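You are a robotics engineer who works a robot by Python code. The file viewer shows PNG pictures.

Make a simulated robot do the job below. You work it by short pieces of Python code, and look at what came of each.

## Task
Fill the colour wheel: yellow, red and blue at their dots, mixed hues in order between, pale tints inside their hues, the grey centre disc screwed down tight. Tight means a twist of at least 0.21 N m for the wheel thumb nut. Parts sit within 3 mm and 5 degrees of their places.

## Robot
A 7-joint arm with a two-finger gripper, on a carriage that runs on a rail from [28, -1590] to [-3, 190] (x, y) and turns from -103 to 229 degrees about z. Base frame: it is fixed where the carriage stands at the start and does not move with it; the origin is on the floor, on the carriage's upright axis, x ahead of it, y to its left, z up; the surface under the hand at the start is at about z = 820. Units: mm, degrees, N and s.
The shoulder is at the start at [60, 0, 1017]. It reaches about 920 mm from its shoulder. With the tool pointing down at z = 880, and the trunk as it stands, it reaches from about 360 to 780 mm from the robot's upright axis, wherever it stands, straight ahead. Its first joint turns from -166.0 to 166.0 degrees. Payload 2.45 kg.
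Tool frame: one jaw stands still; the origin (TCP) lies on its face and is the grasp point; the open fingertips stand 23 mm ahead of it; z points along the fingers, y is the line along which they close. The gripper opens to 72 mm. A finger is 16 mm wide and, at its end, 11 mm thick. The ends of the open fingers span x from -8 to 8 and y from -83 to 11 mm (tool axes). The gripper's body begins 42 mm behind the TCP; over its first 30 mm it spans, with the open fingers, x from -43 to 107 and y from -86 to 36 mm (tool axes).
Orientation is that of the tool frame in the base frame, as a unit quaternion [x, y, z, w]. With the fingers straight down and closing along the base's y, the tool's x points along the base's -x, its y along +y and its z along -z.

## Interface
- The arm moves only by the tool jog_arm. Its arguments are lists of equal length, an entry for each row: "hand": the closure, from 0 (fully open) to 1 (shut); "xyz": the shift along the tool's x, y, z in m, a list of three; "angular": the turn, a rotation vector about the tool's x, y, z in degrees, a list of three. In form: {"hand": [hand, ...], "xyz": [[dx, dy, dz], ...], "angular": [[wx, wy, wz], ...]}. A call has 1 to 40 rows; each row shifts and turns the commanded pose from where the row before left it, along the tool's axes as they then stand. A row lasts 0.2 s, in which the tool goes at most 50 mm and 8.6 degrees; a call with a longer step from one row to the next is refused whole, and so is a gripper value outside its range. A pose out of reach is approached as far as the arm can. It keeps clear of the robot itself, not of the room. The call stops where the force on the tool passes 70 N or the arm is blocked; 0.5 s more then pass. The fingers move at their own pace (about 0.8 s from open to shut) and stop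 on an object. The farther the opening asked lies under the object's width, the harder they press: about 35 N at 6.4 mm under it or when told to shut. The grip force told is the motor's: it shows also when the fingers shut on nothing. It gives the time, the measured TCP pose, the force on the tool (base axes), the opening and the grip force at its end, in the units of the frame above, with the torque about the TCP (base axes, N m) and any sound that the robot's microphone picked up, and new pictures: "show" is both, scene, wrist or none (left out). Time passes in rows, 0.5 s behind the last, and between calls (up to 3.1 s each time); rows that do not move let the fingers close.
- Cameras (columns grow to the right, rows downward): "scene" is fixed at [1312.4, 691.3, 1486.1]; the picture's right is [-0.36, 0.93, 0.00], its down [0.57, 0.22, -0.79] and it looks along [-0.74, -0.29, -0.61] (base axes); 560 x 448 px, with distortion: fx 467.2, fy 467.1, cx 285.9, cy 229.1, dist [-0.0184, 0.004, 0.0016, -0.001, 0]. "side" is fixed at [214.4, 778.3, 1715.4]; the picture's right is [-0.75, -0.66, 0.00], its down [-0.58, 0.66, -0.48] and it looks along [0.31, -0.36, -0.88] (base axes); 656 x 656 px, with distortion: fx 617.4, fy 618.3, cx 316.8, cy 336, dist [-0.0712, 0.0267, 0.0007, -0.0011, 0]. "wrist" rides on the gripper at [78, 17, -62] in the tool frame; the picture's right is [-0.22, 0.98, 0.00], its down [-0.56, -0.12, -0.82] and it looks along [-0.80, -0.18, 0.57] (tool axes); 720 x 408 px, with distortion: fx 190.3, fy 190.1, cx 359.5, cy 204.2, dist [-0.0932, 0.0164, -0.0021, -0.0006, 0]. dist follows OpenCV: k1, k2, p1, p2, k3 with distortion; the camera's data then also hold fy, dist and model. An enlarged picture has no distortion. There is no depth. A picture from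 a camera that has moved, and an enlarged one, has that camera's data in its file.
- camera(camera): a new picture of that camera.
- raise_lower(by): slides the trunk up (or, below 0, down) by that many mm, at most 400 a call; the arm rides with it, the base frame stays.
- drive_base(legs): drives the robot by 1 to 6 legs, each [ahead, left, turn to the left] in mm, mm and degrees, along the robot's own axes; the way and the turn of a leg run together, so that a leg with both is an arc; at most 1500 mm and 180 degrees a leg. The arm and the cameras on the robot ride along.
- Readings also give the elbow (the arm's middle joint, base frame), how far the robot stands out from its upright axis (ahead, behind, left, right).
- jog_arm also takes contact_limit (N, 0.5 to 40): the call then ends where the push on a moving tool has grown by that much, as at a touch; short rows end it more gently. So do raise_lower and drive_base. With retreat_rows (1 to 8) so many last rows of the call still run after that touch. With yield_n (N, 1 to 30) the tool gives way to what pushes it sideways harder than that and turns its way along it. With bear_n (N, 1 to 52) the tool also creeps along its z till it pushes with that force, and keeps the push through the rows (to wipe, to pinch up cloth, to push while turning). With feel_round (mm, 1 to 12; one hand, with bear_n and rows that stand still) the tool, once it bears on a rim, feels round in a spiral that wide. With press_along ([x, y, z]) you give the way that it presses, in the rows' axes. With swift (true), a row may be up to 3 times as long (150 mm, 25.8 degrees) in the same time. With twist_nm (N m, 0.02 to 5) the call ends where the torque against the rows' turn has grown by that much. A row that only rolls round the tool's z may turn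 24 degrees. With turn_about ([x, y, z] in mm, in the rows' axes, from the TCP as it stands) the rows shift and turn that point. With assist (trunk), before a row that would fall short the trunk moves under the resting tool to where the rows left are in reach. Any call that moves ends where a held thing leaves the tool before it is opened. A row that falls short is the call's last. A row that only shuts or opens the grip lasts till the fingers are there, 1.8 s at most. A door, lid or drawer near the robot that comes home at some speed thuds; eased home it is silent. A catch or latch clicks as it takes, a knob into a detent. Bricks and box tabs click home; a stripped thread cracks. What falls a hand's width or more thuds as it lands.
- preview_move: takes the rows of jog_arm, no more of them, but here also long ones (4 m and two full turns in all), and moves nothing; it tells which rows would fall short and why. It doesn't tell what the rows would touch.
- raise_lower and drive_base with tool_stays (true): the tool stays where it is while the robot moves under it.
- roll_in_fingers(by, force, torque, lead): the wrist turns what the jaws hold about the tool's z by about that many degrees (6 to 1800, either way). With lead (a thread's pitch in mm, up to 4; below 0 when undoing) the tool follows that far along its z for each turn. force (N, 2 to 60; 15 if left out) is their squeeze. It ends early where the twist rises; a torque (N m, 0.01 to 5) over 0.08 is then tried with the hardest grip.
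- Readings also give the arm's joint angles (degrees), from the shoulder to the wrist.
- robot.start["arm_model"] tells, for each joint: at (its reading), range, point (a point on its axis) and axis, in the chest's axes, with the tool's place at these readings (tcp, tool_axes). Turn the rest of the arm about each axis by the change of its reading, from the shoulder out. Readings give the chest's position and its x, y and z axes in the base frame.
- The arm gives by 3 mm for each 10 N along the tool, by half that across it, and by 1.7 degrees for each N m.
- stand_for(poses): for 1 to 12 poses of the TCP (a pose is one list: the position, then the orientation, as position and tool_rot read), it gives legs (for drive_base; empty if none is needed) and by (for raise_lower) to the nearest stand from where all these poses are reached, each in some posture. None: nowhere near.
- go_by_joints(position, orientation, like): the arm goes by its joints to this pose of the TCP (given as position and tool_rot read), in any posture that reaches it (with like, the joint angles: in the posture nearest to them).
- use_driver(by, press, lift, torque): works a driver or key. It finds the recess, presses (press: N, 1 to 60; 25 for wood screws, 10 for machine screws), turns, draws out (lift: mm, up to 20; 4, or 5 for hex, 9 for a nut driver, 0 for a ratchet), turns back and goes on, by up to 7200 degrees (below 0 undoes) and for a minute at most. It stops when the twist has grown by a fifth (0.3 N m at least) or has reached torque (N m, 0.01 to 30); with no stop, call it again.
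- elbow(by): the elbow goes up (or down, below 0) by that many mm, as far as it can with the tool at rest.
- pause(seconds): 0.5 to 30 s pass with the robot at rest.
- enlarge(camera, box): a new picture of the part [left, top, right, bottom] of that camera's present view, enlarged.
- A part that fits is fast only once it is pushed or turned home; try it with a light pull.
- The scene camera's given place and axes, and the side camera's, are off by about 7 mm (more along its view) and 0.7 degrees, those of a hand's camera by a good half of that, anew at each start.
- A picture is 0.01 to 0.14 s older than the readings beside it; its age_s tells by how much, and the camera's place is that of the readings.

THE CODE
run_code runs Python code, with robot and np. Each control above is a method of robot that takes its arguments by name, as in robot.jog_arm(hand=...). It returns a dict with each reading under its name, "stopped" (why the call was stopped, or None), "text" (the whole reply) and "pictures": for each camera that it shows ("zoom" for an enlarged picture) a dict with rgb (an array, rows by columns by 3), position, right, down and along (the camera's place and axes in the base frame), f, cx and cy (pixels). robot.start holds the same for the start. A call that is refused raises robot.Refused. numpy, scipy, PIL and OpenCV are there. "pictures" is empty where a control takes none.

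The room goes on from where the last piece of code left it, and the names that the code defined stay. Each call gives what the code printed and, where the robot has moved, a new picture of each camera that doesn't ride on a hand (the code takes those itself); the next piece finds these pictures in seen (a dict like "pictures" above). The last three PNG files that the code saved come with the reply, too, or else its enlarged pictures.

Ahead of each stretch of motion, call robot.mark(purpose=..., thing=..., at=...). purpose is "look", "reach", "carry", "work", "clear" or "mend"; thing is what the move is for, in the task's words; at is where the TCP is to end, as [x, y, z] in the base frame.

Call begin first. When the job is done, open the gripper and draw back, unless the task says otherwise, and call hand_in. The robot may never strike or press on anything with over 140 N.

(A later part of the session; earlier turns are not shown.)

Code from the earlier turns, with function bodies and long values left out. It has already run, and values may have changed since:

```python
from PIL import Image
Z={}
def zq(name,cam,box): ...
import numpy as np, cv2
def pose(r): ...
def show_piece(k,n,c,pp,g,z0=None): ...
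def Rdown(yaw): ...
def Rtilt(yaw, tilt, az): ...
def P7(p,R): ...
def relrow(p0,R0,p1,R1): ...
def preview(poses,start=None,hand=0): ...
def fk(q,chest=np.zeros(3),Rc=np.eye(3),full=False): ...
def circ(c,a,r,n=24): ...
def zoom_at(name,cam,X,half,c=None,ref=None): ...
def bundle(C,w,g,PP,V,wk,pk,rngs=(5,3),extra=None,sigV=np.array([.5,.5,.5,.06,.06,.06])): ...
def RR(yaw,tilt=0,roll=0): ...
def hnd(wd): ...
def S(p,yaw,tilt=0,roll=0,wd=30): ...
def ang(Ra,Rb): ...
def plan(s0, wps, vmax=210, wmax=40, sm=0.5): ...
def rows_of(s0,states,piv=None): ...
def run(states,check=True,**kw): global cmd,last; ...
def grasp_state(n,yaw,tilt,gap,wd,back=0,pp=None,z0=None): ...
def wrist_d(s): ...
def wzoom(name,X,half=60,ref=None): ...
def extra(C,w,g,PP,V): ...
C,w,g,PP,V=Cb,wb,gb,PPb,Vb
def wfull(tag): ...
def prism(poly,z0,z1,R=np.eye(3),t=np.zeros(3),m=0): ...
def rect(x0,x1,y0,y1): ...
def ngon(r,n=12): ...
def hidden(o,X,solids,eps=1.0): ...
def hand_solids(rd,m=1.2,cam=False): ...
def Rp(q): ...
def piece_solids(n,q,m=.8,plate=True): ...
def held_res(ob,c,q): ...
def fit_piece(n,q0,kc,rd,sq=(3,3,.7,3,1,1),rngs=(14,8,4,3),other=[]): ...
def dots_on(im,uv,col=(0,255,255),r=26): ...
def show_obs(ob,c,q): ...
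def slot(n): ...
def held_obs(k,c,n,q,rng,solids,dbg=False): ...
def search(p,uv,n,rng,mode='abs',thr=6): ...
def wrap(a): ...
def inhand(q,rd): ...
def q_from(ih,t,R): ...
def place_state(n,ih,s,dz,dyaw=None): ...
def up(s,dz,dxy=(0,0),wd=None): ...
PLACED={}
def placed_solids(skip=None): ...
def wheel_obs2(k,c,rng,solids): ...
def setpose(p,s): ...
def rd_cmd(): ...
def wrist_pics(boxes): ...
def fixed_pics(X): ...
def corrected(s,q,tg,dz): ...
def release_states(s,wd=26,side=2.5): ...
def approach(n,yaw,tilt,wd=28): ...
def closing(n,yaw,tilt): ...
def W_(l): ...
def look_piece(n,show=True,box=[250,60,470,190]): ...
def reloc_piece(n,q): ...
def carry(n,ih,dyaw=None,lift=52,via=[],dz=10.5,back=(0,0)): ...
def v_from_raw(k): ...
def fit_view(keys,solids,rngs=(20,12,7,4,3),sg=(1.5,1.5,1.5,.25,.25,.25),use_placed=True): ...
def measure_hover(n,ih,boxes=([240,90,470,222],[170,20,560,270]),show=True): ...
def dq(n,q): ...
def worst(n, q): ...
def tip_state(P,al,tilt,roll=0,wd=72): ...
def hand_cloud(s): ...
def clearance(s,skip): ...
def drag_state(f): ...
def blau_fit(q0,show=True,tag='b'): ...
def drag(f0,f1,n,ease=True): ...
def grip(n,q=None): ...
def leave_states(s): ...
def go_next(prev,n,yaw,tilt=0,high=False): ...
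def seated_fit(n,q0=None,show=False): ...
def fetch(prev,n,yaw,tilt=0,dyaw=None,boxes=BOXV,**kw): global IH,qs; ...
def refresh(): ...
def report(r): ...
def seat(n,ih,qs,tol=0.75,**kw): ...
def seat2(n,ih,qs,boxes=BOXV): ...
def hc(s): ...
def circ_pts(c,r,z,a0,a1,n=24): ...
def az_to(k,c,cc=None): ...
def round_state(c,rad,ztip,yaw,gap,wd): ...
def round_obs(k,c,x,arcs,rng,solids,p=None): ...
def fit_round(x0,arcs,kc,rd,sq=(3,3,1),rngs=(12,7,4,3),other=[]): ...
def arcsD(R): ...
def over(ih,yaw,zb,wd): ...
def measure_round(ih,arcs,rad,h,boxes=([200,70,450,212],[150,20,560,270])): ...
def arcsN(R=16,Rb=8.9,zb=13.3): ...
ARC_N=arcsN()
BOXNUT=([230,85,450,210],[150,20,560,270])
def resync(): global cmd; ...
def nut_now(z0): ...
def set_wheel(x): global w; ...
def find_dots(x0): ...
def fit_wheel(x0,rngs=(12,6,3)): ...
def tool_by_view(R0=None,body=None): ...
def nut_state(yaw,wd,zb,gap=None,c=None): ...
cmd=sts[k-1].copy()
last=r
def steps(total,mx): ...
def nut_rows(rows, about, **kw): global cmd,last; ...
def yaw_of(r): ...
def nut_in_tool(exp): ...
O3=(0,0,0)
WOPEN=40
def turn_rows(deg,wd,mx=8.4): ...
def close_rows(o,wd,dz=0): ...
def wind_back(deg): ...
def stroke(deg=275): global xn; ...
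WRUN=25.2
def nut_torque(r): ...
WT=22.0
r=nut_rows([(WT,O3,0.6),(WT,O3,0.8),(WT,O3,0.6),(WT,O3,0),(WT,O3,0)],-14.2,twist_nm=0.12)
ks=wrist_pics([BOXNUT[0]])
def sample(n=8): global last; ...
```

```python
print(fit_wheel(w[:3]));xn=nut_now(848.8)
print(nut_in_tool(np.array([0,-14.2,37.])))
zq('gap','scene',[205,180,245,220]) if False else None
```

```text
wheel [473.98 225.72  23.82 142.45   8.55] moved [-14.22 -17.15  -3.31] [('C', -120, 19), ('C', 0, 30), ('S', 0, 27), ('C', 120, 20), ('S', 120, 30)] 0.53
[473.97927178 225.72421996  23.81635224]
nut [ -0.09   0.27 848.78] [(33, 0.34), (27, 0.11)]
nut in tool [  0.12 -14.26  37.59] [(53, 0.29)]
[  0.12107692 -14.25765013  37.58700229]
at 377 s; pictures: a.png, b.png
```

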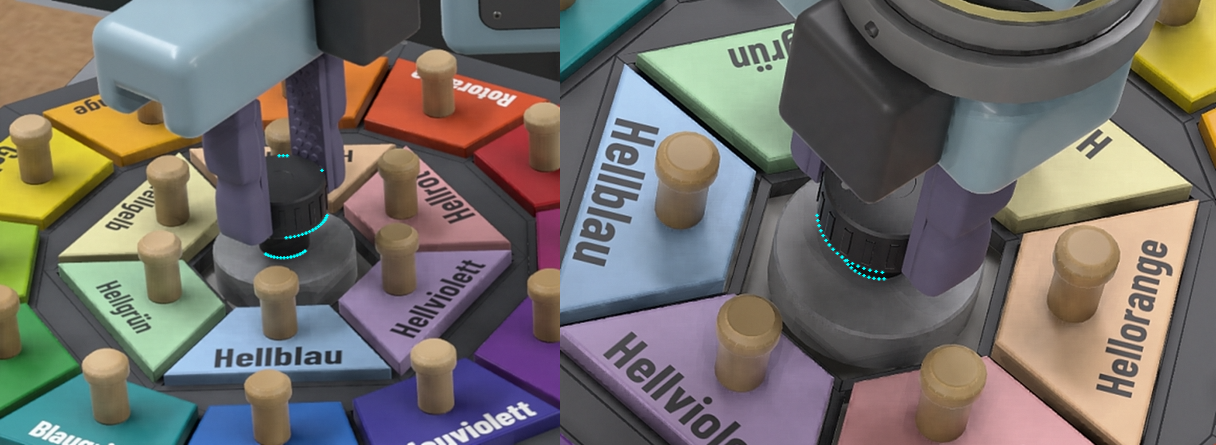

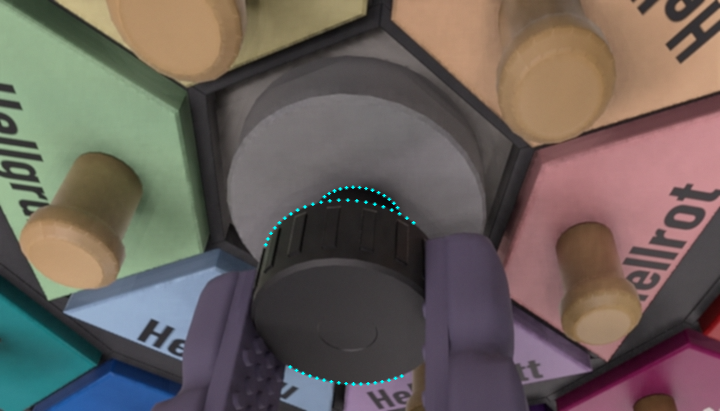

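```python
resync();cmd[6]=WT
robot.mark(purpose='work',thing='wheel thumb nut',at=[float(x) for x in cmd[:3]])
r=nut_rows([(WRUN,O3,0.5),(WRUN,O3,1.5)],-14.4)
ss=[2.5]+[3.0]*39
r=nut_rows([(WRUN,(0,0,1.25*s/360),s) for s in ss],-14.4,twist_nm=0.25)
print(r['text'])
T=sample(4)
print(fit_wheel(w[:3]));xn=nut_now(848.5)
```

```text
t 377.8  dpos [-0.1 -0.2  0. ] F [1.1, -0.1, -0.7] w 28.8 ff 18.3 q [33, 31, 14, 125, -23, 30, -66] ch 1013.8
   torque [0.01, -0.04, 0.38] yaw cmd 74.4 read 75.4
t 388.3  dpos [-1.2 -0.3  1.3] F [1.6, 2.1, 0.3] w 30.6 ff 34.6 q [8, 33, -18, 120, 12, 34, 19] ch 1013.8
   torque [0.06, 0.0, 0.44] yaw cmd -45.1 read -44.3
time_s: 388.3
position: [483.7, 237.9, 887.5]
tool_rot: [0.377, 0.926, 0.002, -0.001]
contact_force: [1.6, 2.1, 0.3]
torque: [0.06, 0.0, 0.44]
width: 30.6
finger_force: 34.6
joint angles: [7.7, 33.2, -18.1, 119.9, 11.8, 34.5, 19.3]
elbow: [297.1, 278.7, 1335.0]
joints allow a turn about the tool's z of: [260.0, -260.0]
trunk travel left (down, up): [-496.0, 94.0]
robot x, y, heading: [-1.9, 184.9, 24.9]
stands out: [528.0, 917.0, 244.0, 1866.0]
chest position: [-3.6, 188.1, 1013.8]
chest axes: [[0.9069, 0.4214, -0.0001], [-0.4214, 0.9069, -0.0001], [0.0, 0.0001, 1.0]]
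[[  0.18  -0.11   0.35   1.8    2.2    0.4    0.35 -44.56  30.6   33.9 ]
 [  0.22  -0.08   0.24   1.7    1.1    0.6    0.23 -44.67  30.6   34.  ]
 [  0.31  -0.24   0.22   0.9    1.2    0.1    0.22 -44.67  30.6   34.5 ]
 [  0.32  -0.25   0.13   0.8    1.3   -0.7    0.13 -44.77  30.6   34.3 ]]
mean [  0.258  -0.17    0.235   1.3     1.45    0.1     0.234 -44.667  30.6
  34.175] sd [0.059 0.076 0.078 0.453 0.439 0.495 0.077 0.075 0.    0.238]
wheel [473.88 225.63  23.75 142.44   8.55] moved [-14.31 -17.25  -3.38] [('C', -120, 19), ('C', 0, 30), ('S', 0, 27), ('C', 120, 19), ('S', 120, 30)] 0.53
[473.8849707  225.62629128  23.74659782]
nut [ -0.04   0.08 848.88] [(29, 0.23), (0, 0)]
at 390 s; pictures: scene, side, a.png, b.png
```

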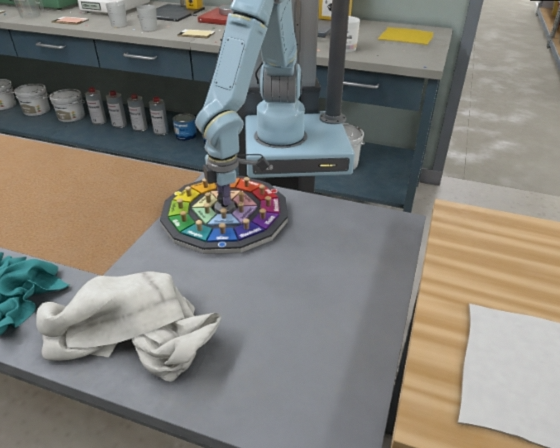

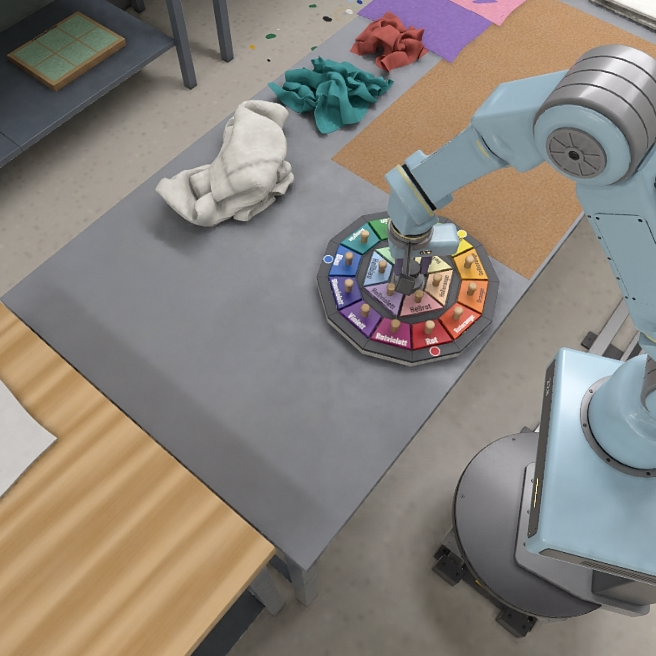

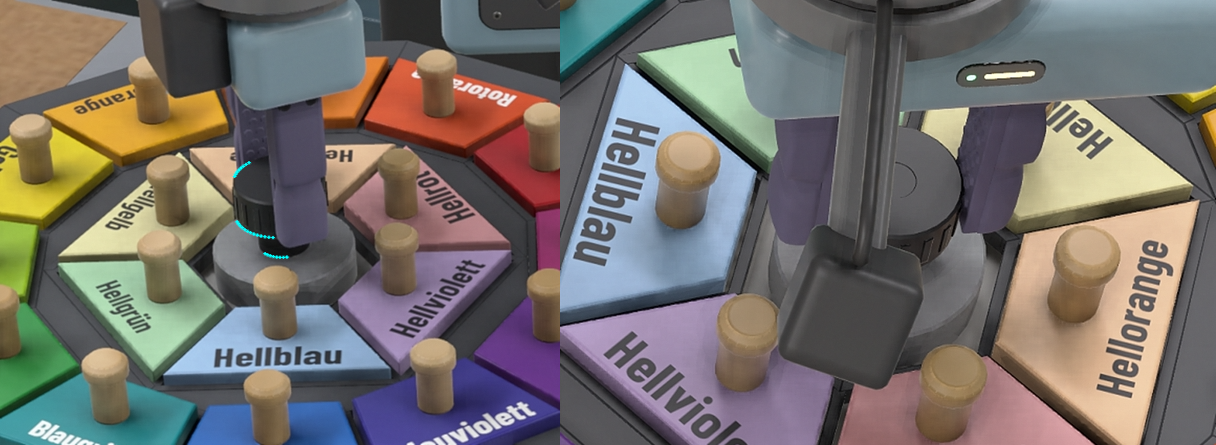

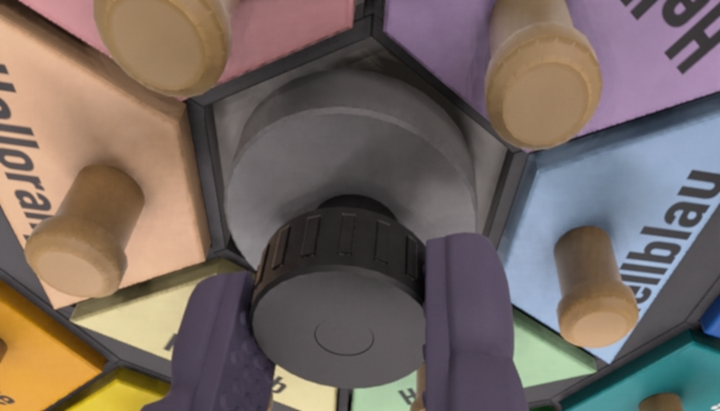

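```python
resync();cmd[6]=WRUN
s1=cmd.copy();s1[6]=WOPEN
s2=s1.copy();s2[:3]+=RR(cmd[3])@[0,3.9,0]
s3=up(s2,50);s4=up(s2,190,(-50,-80),72)
robot.mark(purpose='clear',thing='wheel thumb nut',at=[float(x) for x in s4[:3]])
st=np.vstack([[s1],[s2],plan(s2,[(s3,110),s4])])
print(st.round(1))
r=run(st)
print(r['text'])
print(fit_wheel(w[:3]))
a=zq('fs','side',[305,190,510,380]);b=zq('fc','scene',[150,160,300,265])
Image.fromarray(a['rgb']).save('a.png');Image.fromarray(b['rgb']).save('b.png')
```

```text
[[ 483.8  237.7  887.5  -44.8    0.     0.    40. ]
 [ 486.5  240.5  887.5  -44.8    0.     0.    40. ]
 [ 486.5  240.5  892.1  -44.8    0.     0.    40. ]
 [ 486.5  240.5  904.7  -44.8    0.     0.    40. ]
 [ 485.4  238.6  926.   -44.8    0.     0.    40.7]
 [ 479.8  229.7  953.   -44.8    0.     0.    44.3]
 [ 469.7  213.5  984.8  -44.8    0.     0.    50.8]
 [ 457.6  194.2 1018.5  -44.8    0.     0.    58.5]
 [ 446.3  176.1 1050.2  -44.8    0.     0.    65.8]
 [ 439.1  164.6 1070.3  -44.8    0.     0.    70.3]
 [ 436.5  160.5 1077.5  -44.8    0.     0.    72. ]]
t 393.2  dpos [-0.   1.2  0.7] F [-0.1, 0.0, -0.7] w 70.5 ff 0.1 q [7, 10, -29, 115, -12, 66, 13] ch 1013.8
time_s: 393.2
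position: [436.5, 161.7, 1078.2]
tool_rot: [0.382, 0.924, 0.001, -0.001]
contact_force: [-0.1, 0.0, -0.7]
torque: [0.0, -0.02, -0.04]
width: 70.5
finger_force: 0.1
joint angles: [7.4, 9.7, -28.6, 115.3, -12.3, 66.1, 13.1]
elbow: [152.0, 228.2, 1409.1]
joints allow a turn about the tool's z of: [280.0, -190.0]
trunk travel left (down, up): [-496.0, 94.0]
robot x, y, heading: [-2.0, 184.9, 24.9]
stands out: [452.0, 917.0, 244.0, 1866.0]
chest position: [-3.6, 188.0, 1013.8]
chest axes: [[0.9068, 0.4215, -0.0001], [-0.4215, 0.9068, 0.0], [0.0001, 0.0, 1.0]]
wheel [473.97 225.58  23.77 142.49   8.55] moved [-14.23 -17.29  -3.36] [('C', -120, 19), ('S', -120, 21), ('C', 0, 30), ('S', 0, 27), ('C', 120, 19), ('S', 120, 30)] 0.39
[473.96903726 225.58448134  23.76552817]
at 393 s; pictures: scene, side, a.png, b.png
```

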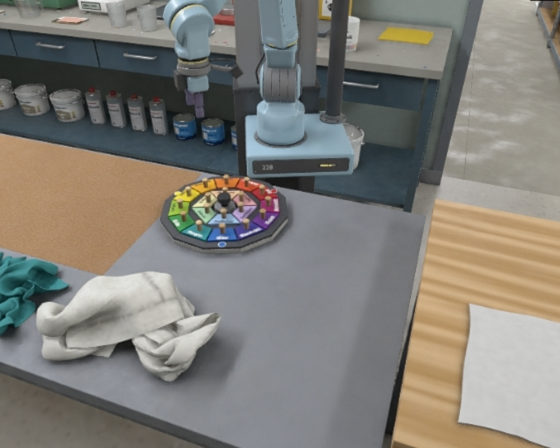

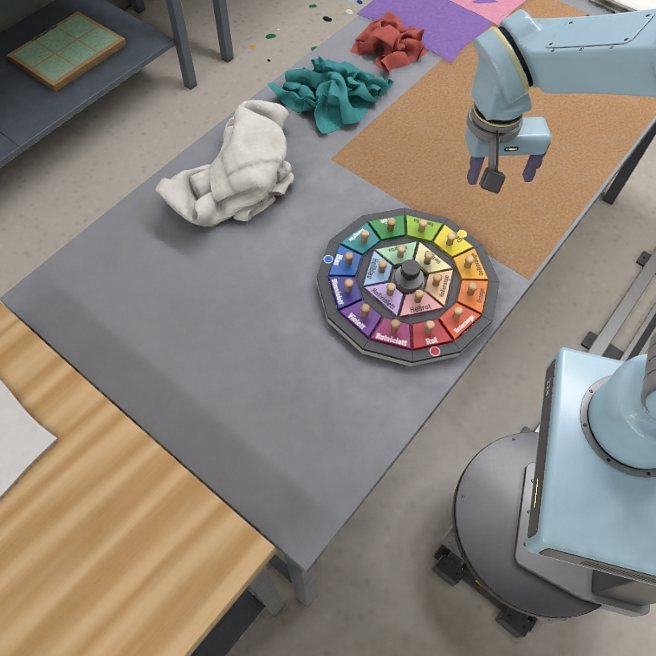

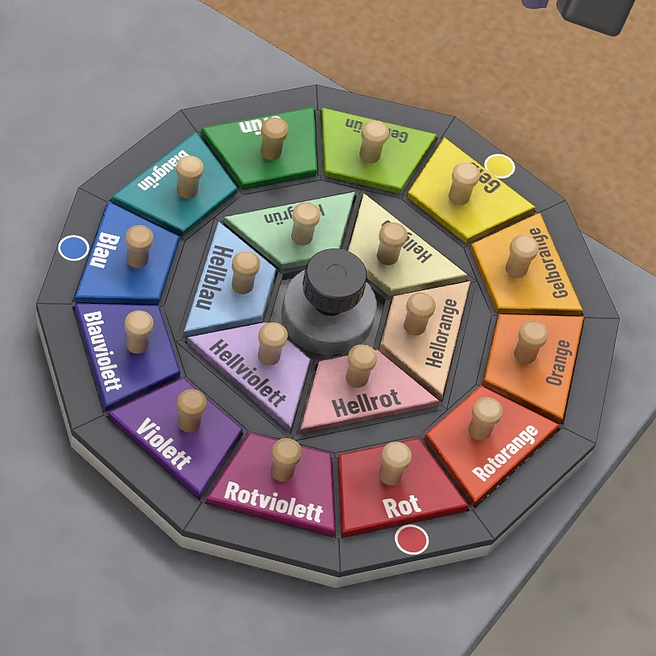

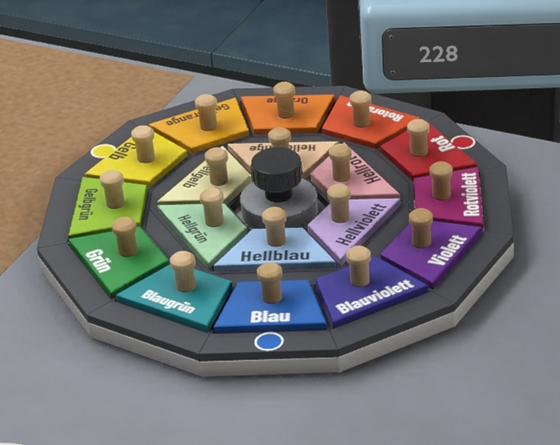

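```python
for n in PLACED:
    try:
        out=seated_fit(n)
    except Exception as e:
        print(n,'err',e)
x,info,ims=fit_round(np.r_[w[:2],848.8],ARC_N,fixed_pics(np.r_[w[:2],857]),last,sq=(.5,.5,3),rngs=(8,4,3),other=placed_solids());print('nut',(x-np.r_[w[:2],0]).round(2),info)
a=zq('fs2','side',[380,245,440,305]);b=zq('fc2','scene',[200,182,250,222])
A=np.array(Image.fromarray(a['rgb']).resize((560,560)));B=np.array(Image.fromarray(b['rgb']).resize((700,560)))
Image.fromarray(np.hstack([A,B])).save('c.png')
```

```text
seated Gelb [-0.11, 0.84, 1.08, -0.04, 0.08, -0.19] [(60, 0.18), (72, 0.07)]
seated Rot [0.25, 0.66, 1.08, 0.1, -0.02, -0.17] [(59, 0.23), (63, 0.09)]
seated Blau [-0.7, 0.48, 1.22, 0.23, 0.1, -0.23] [(87, 0.15), (70, 0.15)]
seated Orange [0.12, 0.66, 1.05, -0.24, 0.02, 0.06] [(40, 0.16), (70, 0.13)]
seated Violett [-0.15, 0.12, 1.19, 0.23, 0.01, -0.13] [(61, 0.14), (64, 0.11)]
seated Gruen [0.24, 0.7, 1.01, 0.0, 0.02, -0.03] [(61, 0.1), (71, 0.08)]
seated Gelborange [-0.0, 0.93, 1.15, -0.11, 0.12, -0.13] [(65, 0.09), (72, 0.1)]
seated Rotorange [0.51, 0.56, 1.16, -0.16, 0.09, -0.13] [(64, 0.25), (70, 0.15)]
seated Rotviolett [0.3, 0.29, 1.29, 0.22, 0.1, -0.1] [(61, 0.11), (86, 0.07)]
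seated Gelbgruen [-0.03, 0.92, 1.1, 0.02, 0.17, -0.02] [(61, 0.14), (42, 0.15)]
seated Blaugruen [-0.61, 0.87, 1.18, 0.15, 0.04, -0.15] [(61, 0.13), (72, 0.11)]
seated Blauviolett [-0.82, 0.11, 1.05, 0.16, -0.02, 0.03] [(61, 0.15), (70, 0.08)]
seated Hellorange [0.08, -0.01, 1.14, -0.38, 0.05, 0.06] [(28, 0.21), (63, 0.11)]
seated Hellblau [0.28, 0.87, 1.07, 0.11, -0.04, 0.03] [(86, 0.19), (66, 0.15)]
seated Hellgruen [0.27, 0.73, 0.97, 0.17, 0.03, 0.01] [(62, 0.13), (44, 0.14)]
seated Hellviolett [-0.35, 0.13, 1.18, -0.24, 0.03, -0.09] [(61, 0.25), (56, 0.2)]
seated Hellgelb [0.09, 0.14, 1.13, 0.28, 0.19, -0.35] [(57, 0.22), (67, 0.08)]
seated Hellrot [-0.78, -0.08, 1.07, -0.13, 0.15, -0.05] [(53, 0.13), (81, 0.14)]
nut [ -0.07   0.35 848.98] [(74, 0.35), (74, 0.58)]
at 393 s; pictures: c.png
```

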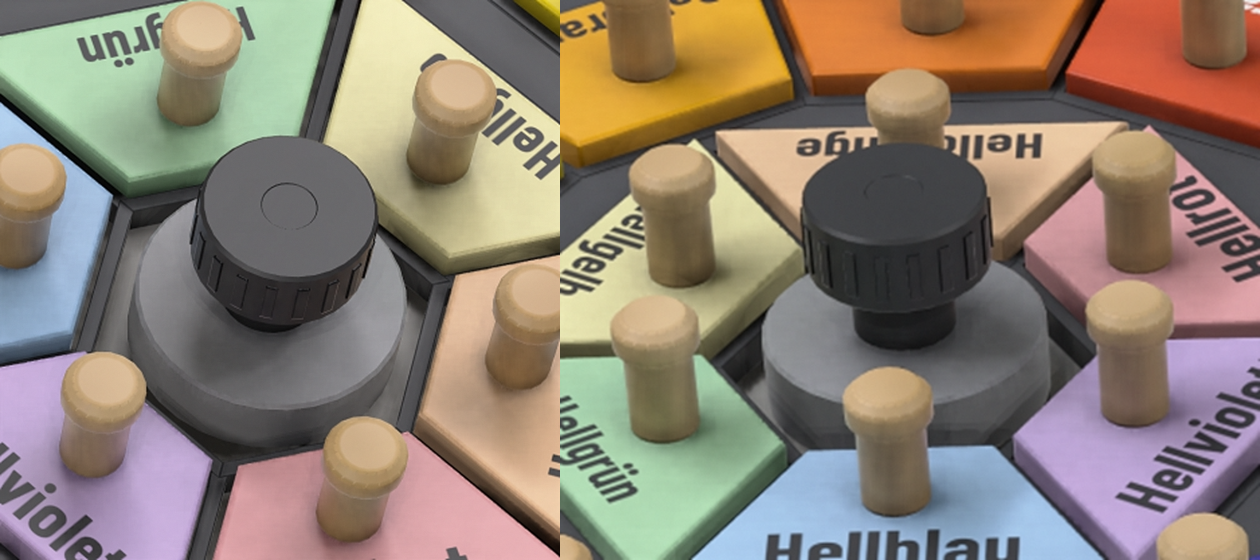

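Request:
hand_in()

```text
Handed in.
```

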